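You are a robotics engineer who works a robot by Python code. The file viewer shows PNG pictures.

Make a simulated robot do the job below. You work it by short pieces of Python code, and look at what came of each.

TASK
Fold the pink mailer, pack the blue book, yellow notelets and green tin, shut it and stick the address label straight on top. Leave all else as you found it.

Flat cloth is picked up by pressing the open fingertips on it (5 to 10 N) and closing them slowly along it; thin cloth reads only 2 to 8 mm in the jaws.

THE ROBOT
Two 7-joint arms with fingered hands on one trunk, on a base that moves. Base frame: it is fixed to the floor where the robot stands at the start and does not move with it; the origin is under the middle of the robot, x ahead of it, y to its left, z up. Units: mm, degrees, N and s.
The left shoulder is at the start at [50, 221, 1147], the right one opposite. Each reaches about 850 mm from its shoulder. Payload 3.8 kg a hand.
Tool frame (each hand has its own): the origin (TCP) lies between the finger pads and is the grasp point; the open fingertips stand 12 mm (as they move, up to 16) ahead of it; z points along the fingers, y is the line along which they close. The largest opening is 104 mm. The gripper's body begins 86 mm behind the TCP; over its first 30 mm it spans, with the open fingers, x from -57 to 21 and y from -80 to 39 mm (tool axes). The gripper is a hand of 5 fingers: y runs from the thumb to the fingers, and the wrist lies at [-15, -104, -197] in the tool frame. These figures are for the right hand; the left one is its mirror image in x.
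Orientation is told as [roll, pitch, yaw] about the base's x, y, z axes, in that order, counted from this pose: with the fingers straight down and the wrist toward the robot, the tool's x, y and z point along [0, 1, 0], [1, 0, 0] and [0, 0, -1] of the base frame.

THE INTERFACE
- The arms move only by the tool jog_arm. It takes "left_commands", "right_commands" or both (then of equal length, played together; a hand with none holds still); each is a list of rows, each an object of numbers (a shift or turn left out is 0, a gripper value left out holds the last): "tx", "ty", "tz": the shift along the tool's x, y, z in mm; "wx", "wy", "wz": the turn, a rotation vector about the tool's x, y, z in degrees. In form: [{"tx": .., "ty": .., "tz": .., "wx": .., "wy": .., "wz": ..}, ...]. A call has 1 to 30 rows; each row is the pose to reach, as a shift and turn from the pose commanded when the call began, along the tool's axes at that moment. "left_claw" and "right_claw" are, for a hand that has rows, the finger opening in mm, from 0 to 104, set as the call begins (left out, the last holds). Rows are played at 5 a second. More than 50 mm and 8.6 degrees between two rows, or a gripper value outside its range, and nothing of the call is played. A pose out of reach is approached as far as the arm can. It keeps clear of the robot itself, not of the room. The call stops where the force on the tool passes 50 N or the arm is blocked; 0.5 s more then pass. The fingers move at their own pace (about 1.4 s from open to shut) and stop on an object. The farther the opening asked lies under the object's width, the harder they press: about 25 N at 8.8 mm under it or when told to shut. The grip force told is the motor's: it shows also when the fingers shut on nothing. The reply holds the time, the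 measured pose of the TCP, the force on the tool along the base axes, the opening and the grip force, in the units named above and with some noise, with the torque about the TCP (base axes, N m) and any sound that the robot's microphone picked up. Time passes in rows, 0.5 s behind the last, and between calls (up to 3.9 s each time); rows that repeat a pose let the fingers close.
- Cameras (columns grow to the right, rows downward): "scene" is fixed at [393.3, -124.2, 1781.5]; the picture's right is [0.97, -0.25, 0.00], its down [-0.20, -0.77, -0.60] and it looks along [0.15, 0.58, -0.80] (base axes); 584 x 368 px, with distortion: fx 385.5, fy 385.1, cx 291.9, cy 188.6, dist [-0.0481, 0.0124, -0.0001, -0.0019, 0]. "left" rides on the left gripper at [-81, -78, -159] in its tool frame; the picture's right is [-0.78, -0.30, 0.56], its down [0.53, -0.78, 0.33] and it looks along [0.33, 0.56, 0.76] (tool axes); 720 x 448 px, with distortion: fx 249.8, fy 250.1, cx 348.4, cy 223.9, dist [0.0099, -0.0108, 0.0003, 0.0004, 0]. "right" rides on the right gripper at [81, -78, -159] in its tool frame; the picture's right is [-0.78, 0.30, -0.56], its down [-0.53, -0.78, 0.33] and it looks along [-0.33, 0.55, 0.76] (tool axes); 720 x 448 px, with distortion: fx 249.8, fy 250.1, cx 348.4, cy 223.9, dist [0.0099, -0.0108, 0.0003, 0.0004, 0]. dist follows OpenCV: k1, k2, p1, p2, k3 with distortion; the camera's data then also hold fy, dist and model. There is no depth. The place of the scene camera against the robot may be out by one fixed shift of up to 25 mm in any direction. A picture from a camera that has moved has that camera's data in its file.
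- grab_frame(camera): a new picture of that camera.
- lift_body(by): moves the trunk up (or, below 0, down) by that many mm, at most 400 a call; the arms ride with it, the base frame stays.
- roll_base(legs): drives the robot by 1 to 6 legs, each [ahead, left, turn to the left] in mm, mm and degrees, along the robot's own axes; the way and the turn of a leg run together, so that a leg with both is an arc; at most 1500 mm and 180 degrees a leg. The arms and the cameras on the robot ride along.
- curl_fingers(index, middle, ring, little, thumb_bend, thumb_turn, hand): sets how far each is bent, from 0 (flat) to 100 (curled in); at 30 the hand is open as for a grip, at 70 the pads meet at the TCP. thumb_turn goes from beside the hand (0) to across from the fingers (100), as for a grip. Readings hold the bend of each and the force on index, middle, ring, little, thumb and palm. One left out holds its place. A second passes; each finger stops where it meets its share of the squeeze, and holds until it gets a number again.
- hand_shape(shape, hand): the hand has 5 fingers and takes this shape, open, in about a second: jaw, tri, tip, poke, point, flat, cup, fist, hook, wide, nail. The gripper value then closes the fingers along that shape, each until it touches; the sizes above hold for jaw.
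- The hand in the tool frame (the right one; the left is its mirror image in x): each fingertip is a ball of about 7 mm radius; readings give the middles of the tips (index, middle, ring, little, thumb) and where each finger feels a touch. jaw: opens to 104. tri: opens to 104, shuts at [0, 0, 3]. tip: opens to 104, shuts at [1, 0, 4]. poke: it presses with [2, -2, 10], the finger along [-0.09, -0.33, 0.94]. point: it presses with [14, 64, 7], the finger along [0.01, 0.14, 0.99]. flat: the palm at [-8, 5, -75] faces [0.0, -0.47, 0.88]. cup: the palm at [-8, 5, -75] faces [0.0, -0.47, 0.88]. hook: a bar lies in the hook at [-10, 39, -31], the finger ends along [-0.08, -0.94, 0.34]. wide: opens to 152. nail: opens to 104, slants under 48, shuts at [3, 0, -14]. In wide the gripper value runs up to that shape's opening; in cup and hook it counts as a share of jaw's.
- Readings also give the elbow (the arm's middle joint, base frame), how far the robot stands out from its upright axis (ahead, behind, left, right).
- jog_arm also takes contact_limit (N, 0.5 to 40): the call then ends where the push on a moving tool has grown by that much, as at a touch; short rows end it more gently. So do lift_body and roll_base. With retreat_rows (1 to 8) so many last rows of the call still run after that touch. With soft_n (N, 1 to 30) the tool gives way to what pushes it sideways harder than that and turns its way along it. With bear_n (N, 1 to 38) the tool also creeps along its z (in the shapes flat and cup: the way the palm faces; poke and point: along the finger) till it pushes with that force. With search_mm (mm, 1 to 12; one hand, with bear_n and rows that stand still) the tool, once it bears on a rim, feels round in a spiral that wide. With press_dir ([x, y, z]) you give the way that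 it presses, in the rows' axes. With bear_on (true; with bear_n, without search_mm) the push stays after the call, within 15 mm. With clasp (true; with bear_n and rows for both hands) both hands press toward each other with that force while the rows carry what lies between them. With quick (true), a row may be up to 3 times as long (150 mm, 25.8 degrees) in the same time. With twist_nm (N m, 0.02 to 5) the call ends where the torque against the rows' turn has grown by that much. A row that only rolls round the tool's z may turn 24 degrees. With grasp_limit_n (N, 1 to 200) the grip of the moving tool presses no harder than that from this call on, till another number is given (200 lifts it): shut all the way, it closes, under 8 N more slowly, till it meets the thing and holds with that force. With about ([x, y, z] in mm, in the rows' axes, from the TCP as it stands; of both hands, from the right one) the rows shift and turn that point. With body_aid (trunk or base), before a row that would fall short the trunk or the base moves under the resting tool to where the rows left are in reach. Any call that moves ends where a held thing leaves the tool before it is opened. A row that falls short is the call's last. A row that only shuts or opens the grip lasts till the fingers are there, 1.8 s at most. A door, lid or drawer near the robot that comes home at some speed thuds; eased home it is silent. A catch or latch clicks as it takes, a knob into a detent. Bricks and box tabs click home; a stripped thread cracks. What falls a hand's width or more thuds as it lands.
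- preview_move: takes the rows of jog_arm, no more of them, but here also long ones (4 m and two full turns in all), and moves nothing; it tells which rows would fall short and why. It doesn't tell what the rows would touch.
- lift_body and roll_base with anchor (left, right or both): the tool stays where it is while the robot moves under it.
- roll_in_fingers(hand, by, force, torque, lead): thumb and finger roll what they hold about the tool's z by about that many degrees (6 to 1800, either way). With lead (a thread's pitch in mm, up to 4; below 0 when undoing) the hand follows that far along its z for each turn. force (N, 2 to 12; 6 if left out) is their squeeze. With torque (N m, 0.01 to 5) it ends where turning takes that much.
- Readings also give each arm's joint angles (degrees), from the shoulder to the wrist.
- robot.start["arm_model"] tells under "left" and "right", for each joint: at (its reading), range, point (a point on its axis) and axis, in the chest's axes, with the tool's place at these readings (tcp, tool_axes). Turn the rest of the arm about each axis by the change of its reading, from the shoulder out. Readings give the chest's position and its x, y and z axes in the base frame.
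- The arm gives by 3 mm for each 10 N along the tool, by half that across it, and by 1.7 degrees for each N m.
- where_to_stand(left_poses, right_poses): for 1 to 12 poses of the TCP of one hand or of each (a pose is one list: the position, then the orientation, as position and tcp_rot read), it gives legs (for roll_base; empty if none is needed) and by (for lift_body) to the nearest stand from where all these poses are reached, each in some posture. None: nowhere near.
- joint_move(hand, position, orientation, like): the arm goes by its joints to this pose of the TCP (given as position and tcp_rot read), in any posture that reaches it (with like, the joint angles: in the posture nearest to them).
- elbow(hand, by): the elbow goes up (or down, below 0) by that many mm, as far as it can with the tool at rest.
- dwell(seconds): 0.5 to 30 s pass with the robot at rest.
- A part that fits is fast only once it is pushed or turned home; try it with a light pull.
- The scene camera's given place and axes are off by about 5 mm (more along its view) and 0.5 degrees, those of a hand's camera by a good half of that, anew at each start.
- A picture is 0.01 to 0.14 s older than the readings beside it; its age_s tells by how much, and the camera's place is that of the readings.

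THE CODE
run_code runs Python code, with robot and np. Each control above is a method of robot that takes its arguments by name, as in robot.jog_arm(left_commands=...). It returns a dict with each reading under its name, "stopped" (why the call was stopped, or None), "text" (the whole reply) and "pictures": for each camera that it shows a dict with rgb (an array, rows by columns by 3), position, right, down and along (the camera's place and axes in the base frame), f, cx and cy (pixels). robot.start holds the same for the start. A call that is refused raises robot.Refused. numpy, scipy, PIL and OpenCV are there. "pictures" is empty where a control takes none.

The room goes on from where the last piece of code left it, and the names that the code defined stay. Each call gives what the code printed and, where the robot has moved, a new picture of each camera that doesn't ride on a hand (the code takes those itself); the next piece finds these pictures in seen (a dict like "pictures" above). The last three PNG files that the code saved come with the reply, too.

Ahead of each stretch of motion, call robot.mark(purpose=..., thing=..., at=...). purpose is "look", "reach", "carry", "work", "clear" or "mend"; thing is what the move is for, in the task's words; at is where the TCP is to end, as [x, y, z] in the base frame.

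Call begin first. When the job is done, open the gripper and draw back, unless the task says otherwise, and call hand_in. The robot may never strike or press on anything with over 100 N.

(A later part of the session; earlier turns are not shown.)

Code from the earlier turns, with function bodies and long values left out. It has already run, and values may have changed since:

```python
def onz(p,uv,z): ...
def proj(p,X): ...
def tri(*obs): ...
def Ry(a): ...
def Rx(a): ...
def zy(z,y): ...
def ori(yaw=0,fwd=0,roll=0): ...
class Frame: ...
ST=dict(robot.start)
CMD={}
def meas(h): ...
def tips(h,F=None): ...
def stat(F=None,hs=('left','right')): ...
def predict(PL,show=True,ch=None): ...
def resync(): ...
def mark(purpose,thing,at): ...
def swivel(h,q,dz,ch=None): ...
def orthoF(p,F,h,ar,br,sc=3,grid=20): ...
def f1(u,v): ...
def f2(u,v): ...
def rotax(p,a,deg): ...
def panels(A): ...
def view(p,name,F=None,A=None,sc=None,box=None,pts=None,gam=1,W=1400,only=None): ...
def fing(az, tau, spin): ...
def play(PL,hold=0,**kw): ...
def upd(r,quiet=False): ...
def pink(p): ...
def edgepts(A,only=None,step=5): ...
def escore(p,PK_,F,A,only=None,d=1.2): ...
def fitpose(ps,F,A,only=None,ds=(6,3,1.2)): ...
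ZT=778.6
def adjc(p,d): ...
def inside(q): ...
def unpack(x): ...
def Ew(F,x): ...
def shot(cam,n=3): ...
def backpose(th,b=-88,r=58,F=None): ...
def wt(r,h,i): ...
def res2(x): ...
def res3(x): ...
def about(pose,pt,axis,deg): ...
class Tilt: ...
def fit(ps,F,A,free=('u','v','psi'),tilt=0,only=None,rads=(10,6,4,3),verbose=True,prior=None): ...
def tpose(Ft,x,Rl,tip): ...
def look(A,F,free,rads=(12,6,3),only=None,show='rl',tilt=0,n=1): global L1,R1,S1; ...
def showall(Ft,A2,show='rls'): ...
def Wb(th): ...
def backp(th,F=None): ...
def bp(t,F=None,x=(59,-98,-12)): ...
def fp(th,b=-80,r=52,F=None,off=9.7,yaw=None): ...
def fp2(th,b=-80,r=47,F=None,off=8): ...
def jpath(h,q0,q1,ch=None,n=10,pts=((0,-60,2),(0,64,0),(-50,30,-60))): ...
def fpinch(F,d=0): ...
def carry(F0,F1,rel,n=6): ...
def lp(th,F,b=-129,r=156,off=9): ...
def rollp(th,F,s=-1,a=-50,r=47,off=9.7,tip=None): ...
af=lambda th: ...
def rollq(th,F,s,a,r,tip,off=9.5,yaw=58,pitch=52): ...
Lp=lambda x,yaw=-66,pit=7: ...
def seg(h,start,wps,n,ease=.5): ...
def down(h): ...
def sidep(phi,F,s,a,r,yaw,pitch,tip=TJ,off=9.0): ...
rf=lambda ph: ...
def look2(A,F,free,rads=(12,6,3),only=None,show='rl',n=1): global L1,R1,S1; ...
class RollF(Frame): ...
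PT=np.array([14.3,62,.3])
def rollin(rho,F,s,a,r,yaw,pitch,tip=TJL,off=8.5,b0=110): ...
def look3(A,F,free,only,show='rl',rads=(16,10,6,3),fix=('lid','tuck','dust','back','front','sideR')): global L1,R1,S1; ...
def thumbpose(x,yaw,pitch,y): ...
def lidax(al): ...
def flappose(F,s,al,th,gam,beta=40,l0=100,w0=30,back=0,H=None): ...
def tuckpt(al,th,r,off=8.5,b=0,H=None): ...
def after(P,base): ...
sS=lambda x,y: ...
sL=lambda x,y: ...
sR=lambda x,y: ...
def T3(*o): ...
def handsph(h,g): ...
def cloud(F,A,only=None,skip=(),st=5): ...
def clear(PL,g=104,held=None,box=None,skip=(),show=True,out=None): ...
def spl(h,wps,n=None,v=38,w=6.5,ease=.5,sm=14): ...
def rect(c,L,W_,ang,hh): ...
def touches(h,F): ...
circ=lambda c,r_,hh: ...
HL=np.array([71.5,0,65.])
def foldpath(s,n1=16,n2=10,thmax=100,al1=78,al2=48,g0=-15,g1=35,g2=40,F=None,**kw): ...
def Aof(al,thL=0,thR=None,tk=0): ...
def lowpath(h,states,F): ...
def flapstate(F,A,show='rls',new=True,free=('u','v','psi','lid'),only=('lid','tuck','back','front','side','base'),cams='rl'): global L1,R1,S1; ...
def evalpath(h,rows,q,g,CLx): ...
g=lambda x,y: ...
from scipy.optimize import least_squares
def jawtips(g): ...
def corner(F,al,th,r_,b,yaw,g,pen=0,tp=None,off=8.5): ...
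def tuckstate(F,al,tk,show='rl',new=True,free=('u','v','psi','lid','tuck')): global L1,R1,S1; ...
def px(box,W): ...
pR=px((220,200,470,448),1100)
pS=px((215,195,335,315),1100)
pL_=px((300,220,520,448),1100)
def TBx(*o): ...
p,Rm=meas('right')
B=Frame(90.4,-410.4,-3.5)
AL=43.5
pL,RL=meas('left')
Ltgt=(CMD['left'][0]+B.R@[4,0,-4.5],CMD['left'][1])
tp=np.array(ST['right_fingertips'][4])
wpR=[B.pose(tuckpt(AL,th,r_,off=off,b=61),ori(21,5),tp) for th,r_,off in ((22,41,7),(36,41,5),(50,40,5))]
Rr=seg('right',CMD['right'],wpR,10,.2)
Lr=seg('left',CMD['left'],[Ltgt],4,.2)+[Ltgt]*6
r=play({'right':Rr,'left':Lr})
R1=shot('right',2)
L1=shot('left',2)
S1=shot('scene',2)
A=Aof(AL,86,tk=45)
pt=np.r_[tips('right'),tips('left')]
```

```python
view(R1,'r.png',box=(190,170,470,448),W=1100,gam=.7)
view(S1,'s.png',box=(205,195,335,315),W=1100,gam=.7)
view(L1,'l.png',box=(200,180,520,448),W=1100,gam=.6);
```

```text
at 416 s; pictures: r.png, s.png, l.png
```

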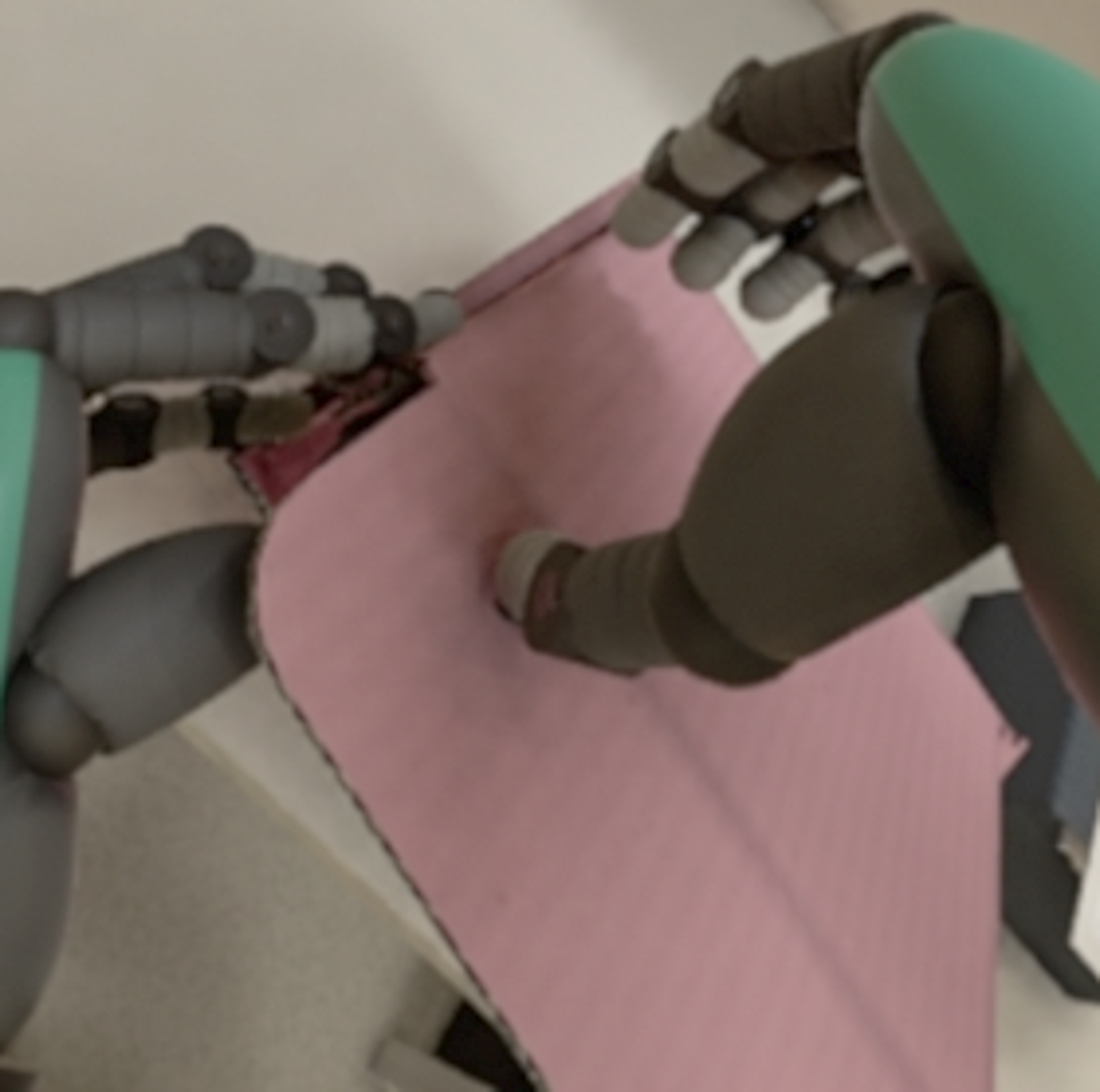

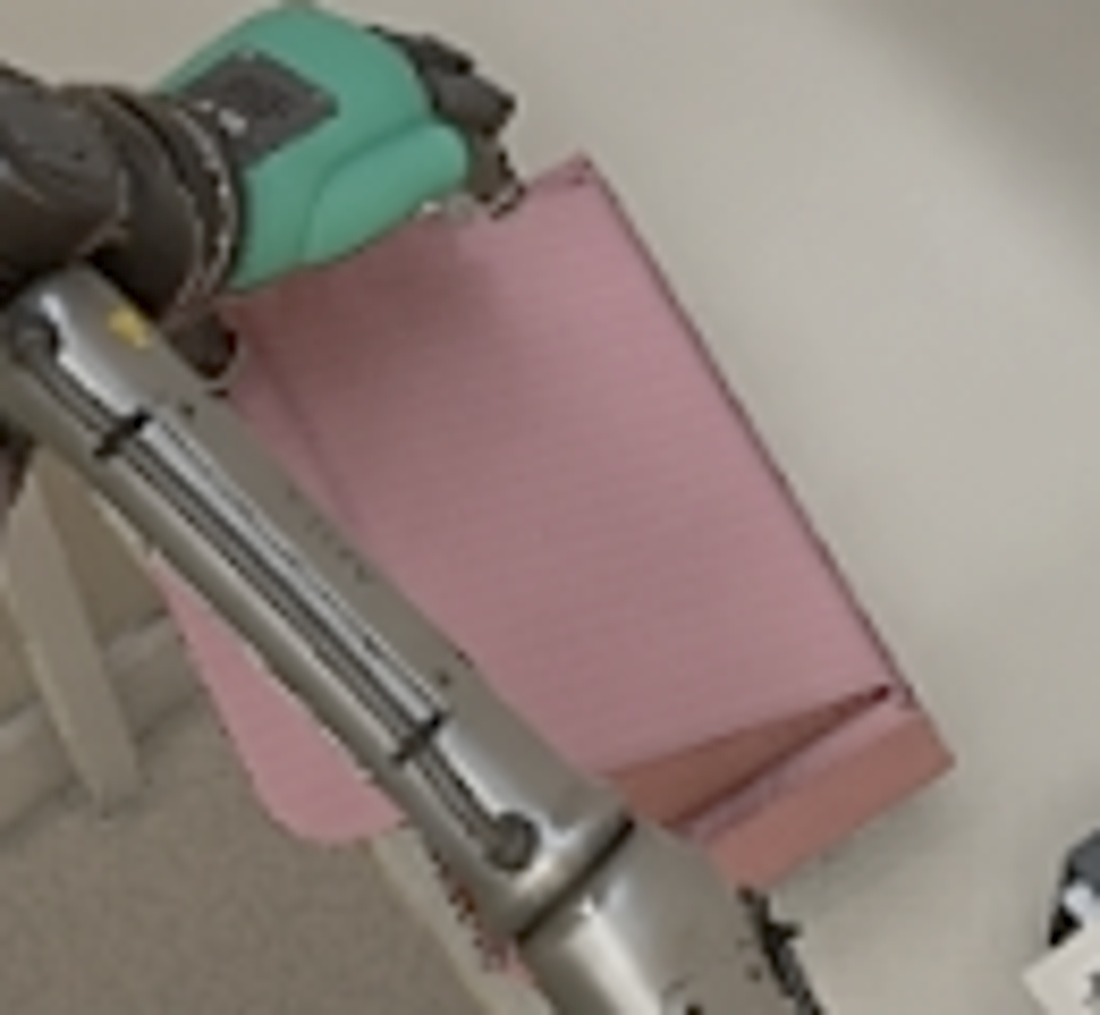

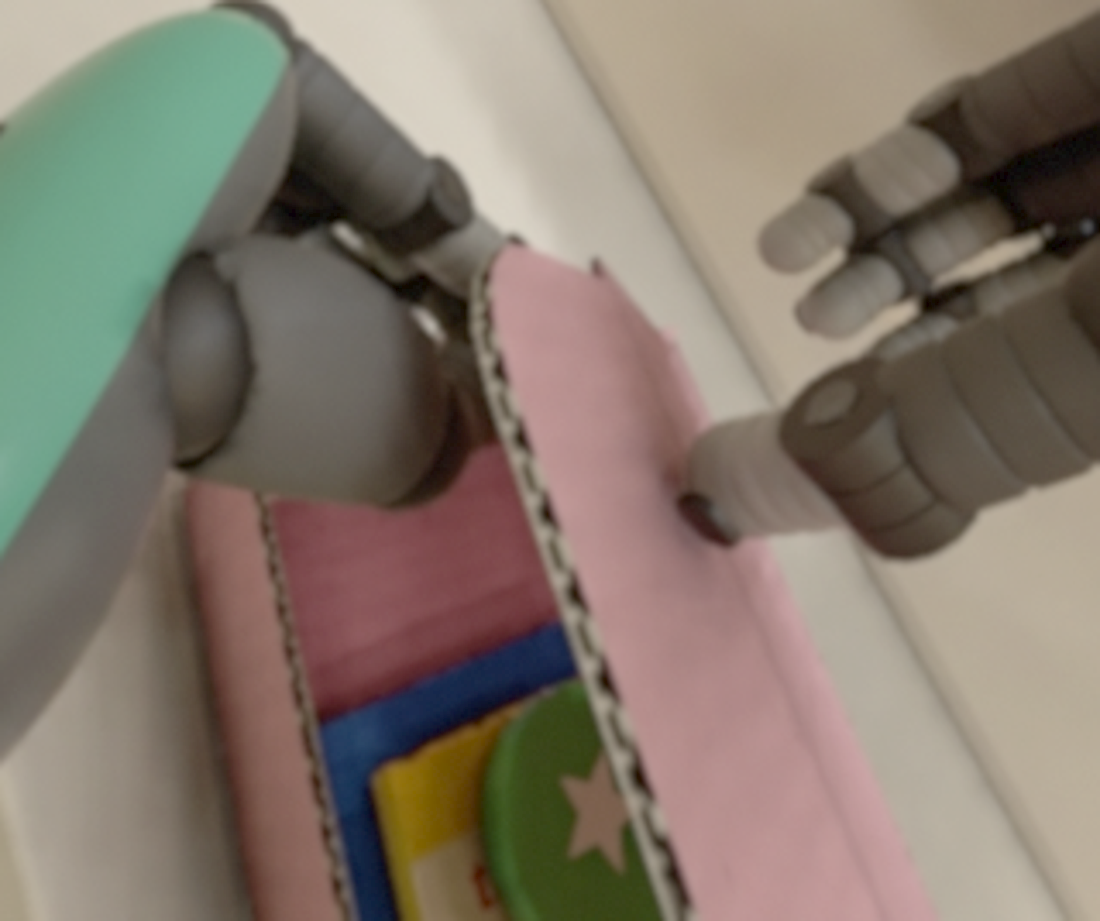

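```python
pR=px((190,170,470,448),1100); pS=px((205,195,335,315),1100); pL_=px((200,180,520,448),1100)
class TF:
    def __init__(s,u,v,psi,chi,rho=0):
        F=Frame(u,v,psi); Rp=Ry(-chi)@Rx(rho); s.R=F.R@Rp; e=np.array([-70.,-110 if rho>0 else 110,0]); s.o=F.p(e)-s.R@e; s.F=F
    def p(s,x): return s.o+s.R@np.array(x,float)
    def inv(s,X): return (np.array(X)-s.o)@s.R
def crease(al,b): return HL+136.5*lidax(al)[0]+[0,b,0]
obs=[(R1,pR(437,383),lambda al:crease(al,97)+1.5*lidax(al)[1]),(L1,pL_(600,270),lambda al:crease(al,97)+1.5*lidax(al)[1]),
     (S1,pS(592,180),lambda al:HL+[0,97,1.5]),(S1,pS(893,688),lambda al:HL+[0,-97,1.5]),(S1,pS(582,152),lambda al:np.array([71,111,66.5])),(S1,pS(918,707),lambda al:np.array([71,-111,66.5])),
     (S1,pS(955,765),lambda al:np.array([71,-111,0.])),(R1,pR(1030,745),lambda al:np.array([71,-111,66.5])),(R1,pR(1003,730),lambda al:HL+[0,-97,1.5]),(L1,pL_(672,340),lambda al:HL+[0,97,1.5])]
def res_(x):
    T=TF(*x[:4]); return np.concatenate([(proj(p_,T.p(f_(x[4])))[0]-np.array(uv))*(2 if p_ is S1 else 1) for p_,uv,f_ in obs])
s_=least_squares(res_,[100,-410,-8,15,40],loss='soft_l1',f_scale=2); print(s_.x.round(1),res_(s_.x).round(1))
T=TF(*s_.x[:4]); print('check up',T.R[:,0],T.R[:,2])
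al=s_.x[4]; l,n=lidax(al)
p,Rm=meas('right'); x=T.inv(p+Rm@np.array(r['right_touch'][4]))-HL; print('thumb contact l,n,b',x@l,x@n,x[1])
p,Rm=meas('left')
for t_ in r['left_touch']:
    if t_ is not None: X=T.inv(p+Rm@np.array(t_)); x=X-HL; print('left',X.round(1),'l,w',round(x@l,1),round(-x@n,1))
A=Aof(al,86,tk=8); pt=np.r_[tips('right'),tips('left')]
view(R1,'r.png',T,A,box=(190,170,470,448),W=1100,gam=.7,pts=pt)
view(S1,'s.png',T,A,box=(205,195,335,315),W=1100,gam=.7,pts=pt)
view(L1,'l.png',T,A,box=(200,180,520,448),W=1100,gam=.7,pts=pt);
```

```text
[ 103.4 -419.5   -9.7   17.1   38.3] [-0.8 -0.1 -0.4 -3.3 -0.2  1.7  1.  -2.5 -2.8  1.   0.5  2.5  2.   1.5
 -0.5  0.3  0.2 -5.4  3.   4.6]
check up [0.92591552 0.23708063 0.2940633 ] [-0.28487317 -0.07294176  0.95578595]
thumb contact l,n,b 150.702505184011 -3.5962562012007213 62.58398372162211
left [-15.5 101.7 110.6] l,w 96.5 18.2
left [-23.7 102.   97.2] l,w 94.6 33.7
left [-50.7 109.5  63.2] l,w 94.7 77.1
left [-20.5  99.8 106.3] l,w 97.7 24.6
at 416 s; pictures: r.png, s.png, l.png
```

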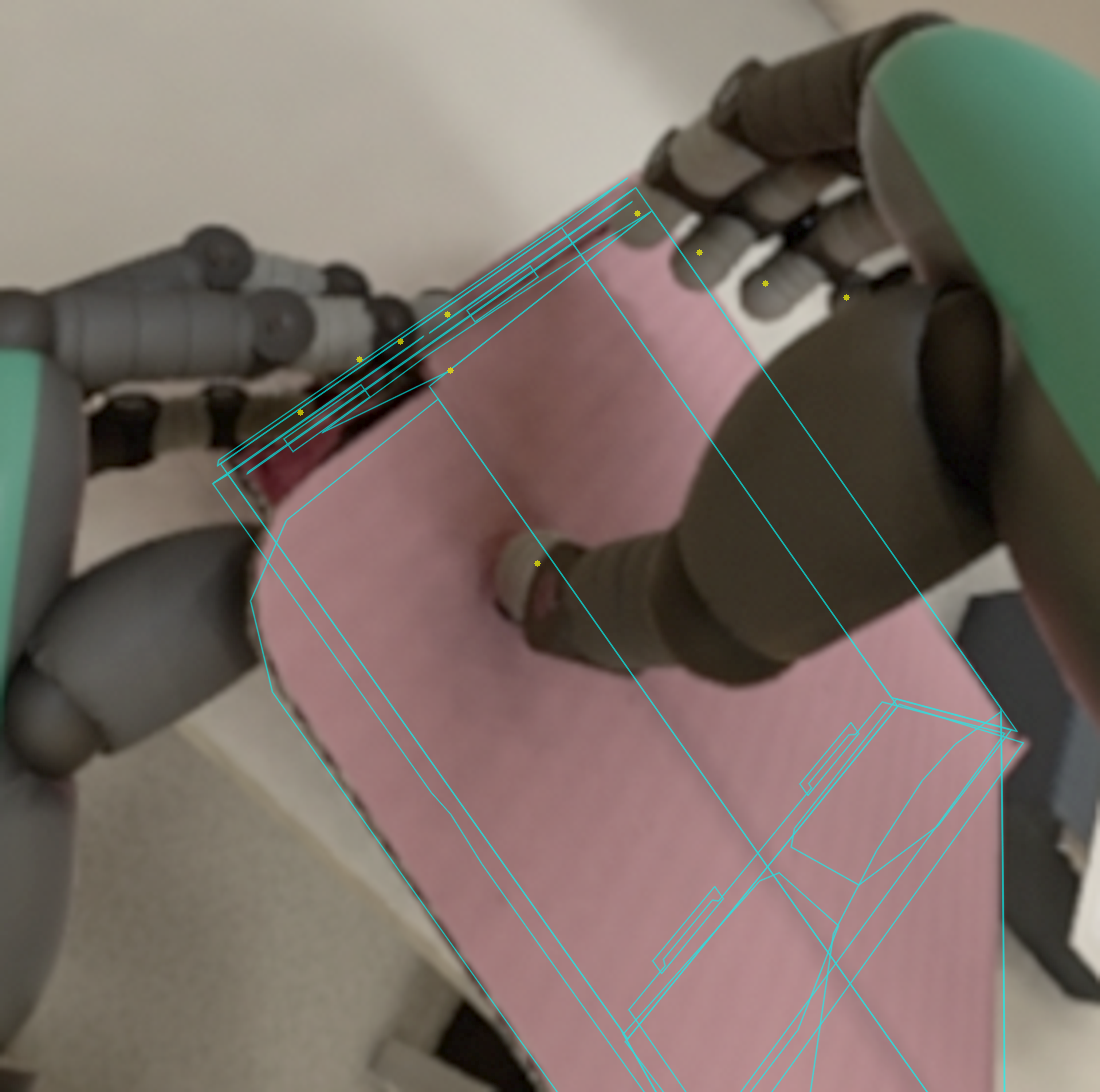

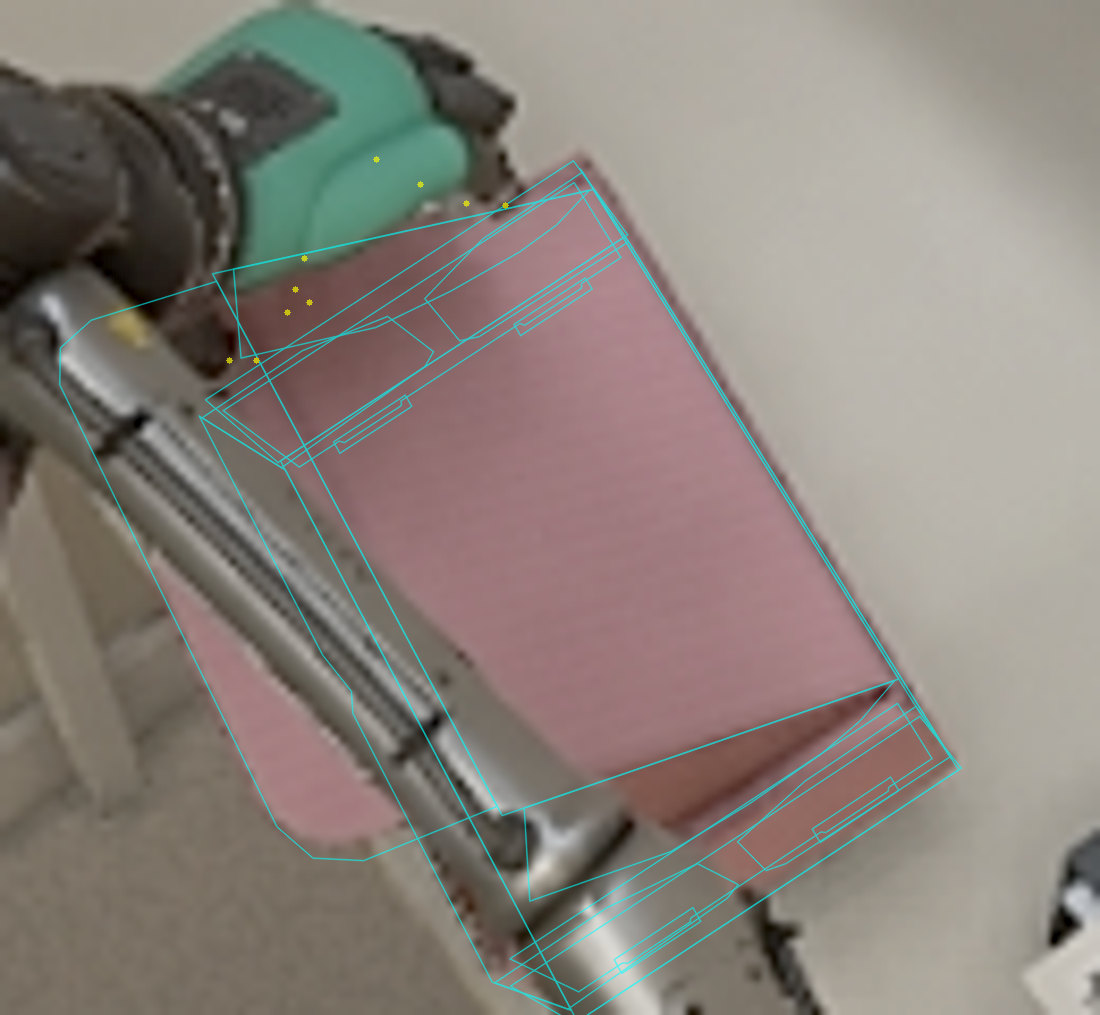

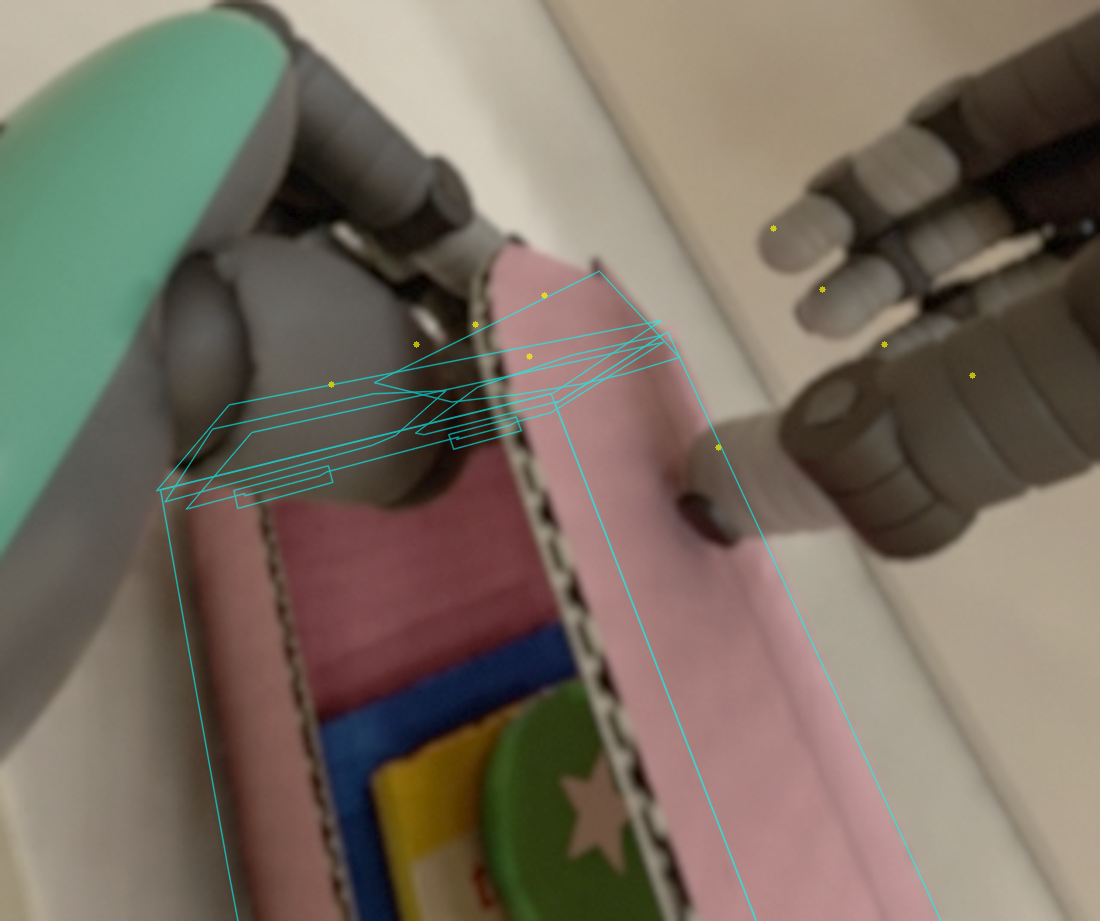

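```python
x=s_.x; Ff=Frame(x[0],x[1],x[2]); AL=39.
pL,RL=meas('left'); relp=T.inv(pL); relR=T.R.T@RL
def untip(t):
    Tt=TF(x[0],x[1],x[2],x[3]*(1-t)); Tr=TF(x[0],x[1],x[2],x[3]*(1-t*.8)); return (Tt.p(relp+[0,0,1.0*t]),Tr.R@relR)
resync()
Lr=[CMD['left']]*2+[untip(.5*t+.5*(3*t*t-2*t**3)) for t in np.linspace(0,1,9)[1:]]
pr,Rr_=CMD['right']
preP=Ff.pose(tuckpt(AL,0,47,b=52)+[5,0,62],ori(72,25),PT)
Rr=spl('right',[(pr+[0,0,45.],Rr_),preP],n=14,v=20,w=6,sm=8)
Lr+= [Lr[-1]]*(14-len(Lr))
PL={'left':Lr,'right':Rr}; out=predict(PL)
bxs=[cloud(TF(x[0],x[1],x[2],x[3]*(1-min(1,max(0,(i-1)/8)))),Aof(AL,86,tk=3),st=7,skip=('dust',)) for i in range(14)]
clear({'right':Rr},g=62,box=bxs,out=out); clear({'left':Lr},g=4,box=bxs,out=out)
def handdist(pl,gl,pr_,gr):
    SL=handsph('left',gl); SR=handsph('right',gr); XL=pl[0]+SL[:,:3]@pl[1].T; XR=pr_[0]+SR[:,:3]@pr_[1].T
    return (np.linalg.norm(XR[:,None]-XL[None],axis=2)-SR[:,3:4]-SL[None,:,3]).min().round()
print([handdist(a,4,b,62) for a,b in zip(Lr,Rr)])
SL=handsph('left',4); XL=Lr[-1][0]+SL[:,:3]@Lr[-1][1].T
for th in (20,30,40,50):
    ct=cloud(Ff,Aof(AL,86,tk=th),only=('tuck',)); d,_=ct[0].query(XL); print(th,(d-SL[:,3]-1.5).min().round())
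```

```text
pred left 14 rows; err 0.0 q [ 13  21 -36 119 -32 -59 135] elb [-404. -221.   92.] elb v -226.0 -221.0 wr v max -344.0 wr [-111. -351.  169.]
pred right 14 rows; err 0.0 q [ 64  51 -57 132  46 -53  34] elb [ -58. -894.  267.] elb v -894.0 -692.0 wr v max -386.0 wr [ -31. -579.  358.]
right {'lid': (35, 0, 0), 'tuck': (7, 0, 18)} maxdq 6.0
left {'lid': (14, 7, 18), 'sideL': (-1, 6, 15), 'tuck': (22, 1, 20)} maxdq 3.0
[np.float64(35.0), np.float64(46.0), np.float64(57.0), np.float64(65.0), np.float64(59.0), np.float64(53.0), np.float64(49.0), np.float64(49.0), np.float64(54.0), np.float64(61.0), np.float64(65.0), np.float64(62.0), np.float64(60.0), np.float64(59.0)]
20 11.0
30 2.0
40 -6.0
50 -8.0
at 416 s; pictures: none, as the robot has not moved
```

```python
import inspect
names=['meas','resync','upd','mark','TF','ori','jawtips','seg','spl','plan','play','go','predict','preview','chain','chest_of','down','clear','handsph','handdist','cloud','lidax','tuckpt','flappose','corner','Aof','stat','tips','touches','shot','view','fit','look3','flapstate','tuckstate','tri','onz','proj','px','rect','orthoF','drive_to']
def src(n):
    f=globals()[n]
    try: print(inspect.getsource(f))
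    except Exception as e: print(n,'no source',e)
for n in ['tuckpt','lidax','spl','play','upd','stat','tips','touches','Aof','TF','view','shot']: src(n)
print(len(PL['left']),len(PL['right']))
print(type(PL['left'][0]))
for h in ('left','right'):
    print(h)
    for p in PL[h]:
        print(np.round(Ff.inv(p[0]),1))
stat(Ff)
```

```text
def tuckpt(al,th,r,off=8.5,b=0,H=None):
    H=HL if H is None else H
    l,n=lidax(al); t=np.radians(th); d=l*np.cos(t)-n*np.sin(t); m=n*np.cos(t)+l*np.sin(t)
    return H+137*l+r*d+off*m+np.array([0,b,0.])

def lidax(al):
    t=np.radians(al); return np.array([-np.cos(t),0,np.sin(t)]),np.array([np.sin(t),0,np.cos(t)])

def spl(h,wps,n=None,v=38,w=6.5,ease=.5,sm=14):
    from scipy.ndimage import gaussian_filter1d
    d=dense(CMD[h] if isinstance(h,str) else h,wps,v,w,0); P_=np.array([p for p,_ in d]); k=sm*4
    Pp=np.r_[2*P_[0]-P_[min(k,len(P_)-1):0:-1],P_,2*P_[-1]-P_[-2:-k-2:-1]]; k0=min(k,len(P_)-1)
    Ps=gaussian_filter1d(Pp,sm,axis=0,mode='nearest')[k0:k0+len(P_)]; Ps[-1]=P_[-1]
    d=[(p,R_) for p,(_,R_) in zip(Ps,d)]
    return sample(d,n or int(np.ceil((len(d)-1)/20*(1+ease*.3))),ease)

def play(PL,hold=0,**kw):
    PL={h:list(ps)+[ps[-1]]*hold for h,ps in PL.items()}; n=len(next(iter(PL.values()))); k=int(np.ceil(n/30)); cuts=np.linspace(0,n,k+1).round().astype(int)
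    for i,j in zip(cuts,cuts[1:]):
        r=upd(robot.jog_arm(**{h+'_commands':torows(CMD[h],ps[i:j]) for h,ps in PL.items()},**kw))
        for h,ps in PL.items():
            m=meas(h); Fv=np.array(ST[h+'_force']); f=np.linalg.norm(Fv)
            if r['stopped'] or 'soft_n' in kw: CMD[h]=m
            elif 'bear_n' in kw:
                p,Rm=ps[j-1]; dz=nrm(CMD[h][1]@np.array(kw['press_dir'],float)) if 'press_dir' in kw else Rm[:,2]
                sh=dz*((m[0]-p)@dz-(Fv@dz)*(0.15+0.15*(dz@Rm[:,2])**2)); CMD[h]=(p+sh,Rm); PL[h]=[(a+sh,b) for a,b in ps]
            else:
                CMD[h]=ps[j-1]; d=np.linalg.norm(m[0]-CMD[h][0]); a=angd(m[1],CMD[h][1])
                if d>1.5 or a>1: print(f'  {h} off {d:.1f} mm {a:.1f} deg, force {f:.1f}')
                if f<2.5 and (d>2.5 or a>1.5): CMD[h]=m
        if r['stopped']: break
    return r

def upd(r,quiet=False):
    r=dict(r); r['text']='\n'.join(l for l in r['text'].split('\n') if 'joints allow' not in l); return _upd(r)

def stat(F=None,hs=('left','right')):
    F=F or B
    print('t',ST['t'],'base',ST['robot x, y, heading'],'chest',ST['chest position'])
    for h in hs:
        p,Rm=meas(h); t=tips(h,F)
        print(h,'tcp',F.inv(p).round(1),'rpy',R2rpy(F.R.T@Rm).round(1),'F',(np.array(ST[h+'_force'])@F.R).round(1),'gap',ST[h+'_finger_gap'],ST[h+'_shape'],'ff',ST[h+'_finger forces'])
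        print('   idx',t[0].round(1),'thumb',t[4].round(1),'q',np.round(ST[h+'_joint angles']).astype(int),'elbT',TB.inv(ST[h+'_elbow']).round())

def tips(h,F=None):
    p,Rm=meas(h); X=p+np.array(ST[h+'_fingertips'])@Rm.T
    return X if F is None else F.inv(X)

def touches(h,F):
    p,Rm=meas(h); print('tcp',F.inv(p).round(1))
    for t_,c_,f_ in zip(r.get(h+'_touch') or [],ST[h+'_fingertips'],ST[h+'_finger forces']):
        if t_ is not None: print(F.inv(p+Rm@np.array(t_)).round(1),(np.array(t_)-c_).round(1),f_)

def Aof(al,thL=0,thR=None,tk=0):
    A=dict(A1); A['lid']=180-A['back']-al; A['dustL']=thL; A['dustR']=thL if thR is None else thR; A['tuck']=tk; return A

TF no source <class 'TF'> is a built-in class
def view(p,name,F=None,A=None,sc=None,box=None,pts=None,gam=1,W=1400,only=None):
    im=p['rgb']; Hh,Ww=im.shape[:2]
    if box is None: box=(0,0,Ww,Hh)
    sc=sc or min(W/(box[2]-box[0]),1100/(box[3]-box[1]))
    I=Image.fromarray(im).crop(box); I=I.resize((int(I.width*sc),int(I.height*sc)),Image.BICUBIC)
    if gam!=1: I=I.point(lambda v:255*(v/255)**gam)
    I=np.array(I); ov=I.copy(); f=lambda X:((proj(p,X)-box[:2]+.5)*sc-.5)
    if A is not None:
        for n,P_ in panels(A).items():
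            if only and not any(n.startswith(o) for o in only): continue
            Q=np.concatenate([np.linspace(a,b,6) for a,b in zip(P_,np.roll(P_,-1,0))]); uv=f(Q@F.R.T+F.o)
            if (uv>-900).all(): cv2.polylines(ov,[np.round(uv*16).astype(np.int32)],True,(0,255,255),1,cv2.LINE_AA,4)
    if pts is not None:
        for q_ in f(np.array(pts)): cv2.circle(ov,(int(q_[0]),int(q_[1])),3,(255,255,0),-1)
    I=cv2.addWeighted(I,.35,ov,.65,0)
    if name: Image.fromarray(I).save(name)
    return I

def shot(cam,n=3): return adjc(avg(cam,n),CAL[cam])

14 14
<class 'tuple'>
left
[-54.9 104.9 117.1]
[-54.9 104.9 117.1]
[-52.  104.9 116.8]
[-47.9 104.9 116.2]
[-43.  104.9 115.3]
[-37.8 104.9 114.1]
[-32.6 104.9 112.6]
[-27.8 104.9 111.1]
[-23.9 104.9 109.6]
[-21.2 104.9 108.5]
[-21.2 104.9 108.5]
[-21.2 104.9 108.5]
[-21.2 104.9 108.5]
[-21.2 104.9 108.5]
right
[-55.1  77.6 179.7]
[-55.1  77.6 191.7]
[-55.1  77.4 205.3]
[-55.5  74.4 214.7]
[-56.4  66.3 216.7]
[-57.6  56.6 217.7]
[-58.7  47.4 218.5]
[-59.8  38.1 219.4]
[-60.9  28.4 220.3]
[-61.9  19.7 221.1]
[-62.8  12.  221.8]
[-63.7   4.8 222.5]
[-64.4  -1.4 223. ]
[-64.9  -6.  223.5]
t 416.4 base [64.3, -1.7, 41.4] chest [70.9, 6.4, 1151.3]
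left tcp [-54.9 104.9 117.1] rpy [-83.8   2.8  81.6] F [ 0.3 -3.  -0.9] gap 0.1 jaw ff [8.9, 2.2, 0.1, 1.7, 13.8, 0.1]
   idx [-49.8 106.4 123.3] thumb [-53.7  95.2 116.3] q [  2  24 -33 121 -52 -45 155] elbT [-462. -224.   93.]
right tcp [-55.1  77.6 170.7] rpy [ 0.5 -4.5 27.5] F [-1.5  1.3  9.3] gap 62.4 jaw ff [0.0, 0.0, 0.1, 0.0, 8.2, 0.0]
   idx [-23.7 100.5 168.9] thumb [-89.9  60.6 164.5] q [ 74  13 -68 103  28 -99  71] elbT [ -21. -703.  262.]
at 416 s; pictures: none, as the robot has not moved
```

```python
pS=shot('scene'); pL_=shot('left'); pR_=shot('right')
view(pS,'s.png',box=(230,60,470,260))
view(pL_,'l.png',T,Aof(38.3,90,90,8))
view(pR_,'r.png',T,Aof(38.3,90,90,8))
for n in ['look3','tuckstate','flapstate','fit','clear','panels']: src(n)
```

```text
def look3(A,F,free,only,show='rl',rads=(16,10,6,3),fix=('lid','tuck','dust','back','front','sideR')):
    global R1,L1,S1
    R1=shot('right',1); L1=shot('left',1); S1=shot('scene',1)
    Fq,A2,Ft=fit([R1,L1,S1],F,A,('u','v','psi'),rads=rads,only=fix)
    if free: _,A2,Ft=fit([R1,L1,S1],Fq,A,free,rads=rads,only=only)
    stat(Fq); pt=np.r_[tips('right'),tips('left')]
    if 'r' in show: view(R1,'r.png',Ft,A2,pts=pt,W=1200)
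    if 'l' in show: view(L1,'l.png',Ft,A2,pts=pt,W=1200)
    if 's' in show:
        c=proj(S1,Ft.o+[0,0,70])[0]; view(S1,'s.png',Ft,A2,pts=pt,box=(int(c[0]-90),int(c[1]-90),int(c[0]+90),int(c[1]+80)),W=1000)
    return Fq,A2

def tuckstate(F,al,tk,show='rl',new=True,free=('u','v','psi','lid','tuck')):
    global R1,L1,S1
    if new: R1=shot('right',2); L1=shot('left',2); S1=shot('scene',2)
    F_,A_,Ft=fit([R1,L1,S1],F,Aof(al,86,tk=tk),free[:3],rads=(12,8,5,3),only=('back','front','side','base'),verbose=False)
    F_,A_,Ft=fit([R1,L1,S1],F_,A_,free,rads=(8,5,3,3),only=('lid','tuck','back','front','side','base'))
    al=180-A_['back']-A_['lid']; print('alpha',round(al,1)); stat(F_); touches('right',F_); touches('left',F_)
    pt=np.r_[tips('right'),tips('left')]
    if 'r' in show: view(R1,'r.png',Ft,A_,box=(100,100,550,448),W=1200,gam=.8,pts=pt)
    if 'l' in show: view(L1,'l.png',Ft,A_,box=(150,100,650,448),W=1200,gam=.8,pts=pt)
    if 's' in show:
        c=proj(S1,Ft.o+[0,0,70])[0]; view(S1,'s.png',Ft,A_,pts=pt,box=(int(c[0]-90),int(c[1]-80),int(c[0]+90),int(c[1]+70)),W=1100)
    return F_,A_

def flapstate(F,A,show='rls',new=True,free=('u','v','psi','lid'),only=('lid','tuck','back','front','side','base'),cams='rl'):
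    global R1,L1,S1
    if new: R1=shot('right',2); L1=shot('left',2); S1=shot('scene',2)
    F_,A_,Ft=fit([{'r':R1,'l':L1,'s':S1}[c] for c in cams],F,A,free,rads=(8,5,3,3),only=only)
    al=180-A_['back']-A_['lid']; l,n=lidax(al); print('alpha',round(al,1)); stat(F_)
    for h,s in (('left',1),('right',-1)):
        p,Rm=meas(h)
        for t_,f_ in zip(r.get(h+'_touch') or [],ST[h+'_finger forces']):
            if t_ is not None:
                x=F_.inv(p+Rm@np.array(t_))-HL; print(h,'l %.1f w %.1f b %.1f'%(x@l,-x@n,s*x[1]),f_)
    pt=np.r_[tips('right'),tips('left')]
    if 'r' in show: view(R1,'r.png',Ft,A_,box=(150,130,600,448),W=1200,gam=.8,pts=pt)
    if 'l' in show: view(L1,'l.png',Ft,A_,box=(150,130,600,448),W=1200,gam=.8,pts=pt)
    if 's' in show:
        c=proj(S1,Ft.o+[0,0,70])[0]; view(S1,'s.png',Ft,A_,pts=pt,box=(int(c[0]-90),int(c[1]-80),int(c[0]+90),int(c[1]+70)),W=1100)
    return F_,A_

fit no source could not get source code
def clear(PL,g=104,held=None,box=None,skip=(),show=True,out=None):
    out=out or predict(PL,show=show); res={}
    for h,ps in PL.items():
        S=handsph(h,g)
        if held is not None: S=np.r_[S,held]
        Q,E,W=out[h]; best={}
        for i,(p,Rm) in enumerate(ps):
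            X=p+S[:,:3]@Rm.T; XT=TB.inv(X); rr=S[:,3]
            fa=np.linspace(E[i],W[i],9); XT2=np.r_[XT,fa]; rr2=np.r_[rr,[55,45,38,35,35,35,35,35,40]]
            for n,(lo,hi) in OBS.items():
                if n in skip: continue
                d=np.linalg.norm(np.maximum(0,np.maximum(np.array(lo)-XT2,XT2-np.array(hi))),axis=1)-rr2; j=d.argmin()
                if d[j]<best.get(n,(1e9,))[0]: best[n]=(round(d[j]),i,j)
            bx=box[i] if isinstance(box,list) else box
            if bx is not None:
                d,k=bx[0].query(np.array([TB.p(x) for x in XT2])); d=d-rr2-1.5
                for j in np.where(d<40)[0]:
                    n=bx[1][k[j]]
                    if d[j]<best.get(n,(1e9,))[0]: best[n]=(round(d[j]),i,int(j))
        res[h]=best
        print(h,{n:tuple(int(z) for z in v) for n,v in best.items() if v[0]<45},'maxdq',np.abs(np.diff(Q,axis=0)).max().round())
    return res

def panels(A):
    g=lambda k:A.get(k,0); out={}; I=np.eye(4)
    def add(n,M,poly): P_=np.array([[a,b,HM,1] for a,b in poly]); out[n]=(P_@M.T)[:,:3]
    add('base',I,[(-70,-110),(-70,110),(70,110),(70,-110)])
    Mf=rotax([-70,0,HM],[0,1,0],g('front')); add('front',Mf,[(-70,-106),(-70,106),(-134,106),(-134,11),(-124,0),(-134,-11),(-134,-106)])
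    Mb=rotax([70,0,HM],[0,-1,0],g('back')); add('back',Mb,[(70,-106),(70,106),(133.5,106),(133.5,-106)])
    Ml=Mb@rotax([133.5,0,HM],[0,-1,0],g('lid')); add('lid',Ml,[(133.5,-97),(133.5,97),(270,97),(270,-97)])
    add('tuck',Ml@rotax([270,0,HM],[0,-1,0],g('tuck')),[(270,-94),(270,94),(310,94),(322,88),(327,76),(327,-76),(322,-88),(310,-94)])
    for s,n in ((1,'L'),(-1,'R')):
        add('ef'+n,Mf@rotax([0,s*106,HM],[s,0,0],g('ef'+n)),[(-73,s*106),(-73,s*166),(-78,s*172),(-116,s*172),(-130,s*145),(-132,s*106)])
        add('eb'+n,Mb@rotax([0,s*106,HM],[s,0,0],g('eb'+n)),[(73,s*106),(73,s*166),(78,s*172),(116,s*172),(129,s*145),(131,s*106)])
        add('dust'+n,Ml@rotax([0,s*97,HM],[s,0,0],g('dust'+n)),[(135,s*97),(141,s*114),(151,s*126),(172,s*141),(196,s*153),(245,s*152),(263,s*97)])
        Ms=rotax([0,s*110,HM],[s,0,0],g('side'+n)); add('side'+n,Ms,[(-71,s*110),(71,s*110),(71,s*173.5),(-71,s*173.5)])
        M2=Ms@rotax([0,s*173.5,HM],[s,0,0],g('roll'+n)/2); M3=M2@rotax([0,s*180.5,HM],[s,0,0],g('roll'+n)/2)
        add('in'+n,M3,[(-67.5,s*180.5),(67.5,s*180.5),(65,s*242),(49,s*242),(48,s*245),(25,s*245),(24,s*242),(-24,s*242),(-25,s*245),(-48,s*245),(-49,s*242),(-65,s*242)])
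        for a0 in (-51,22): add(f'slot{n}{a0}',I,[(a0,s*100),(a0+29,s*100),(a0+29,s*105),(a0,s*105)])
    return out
at 416 s; pictures: s.png, l.png, r.png
```

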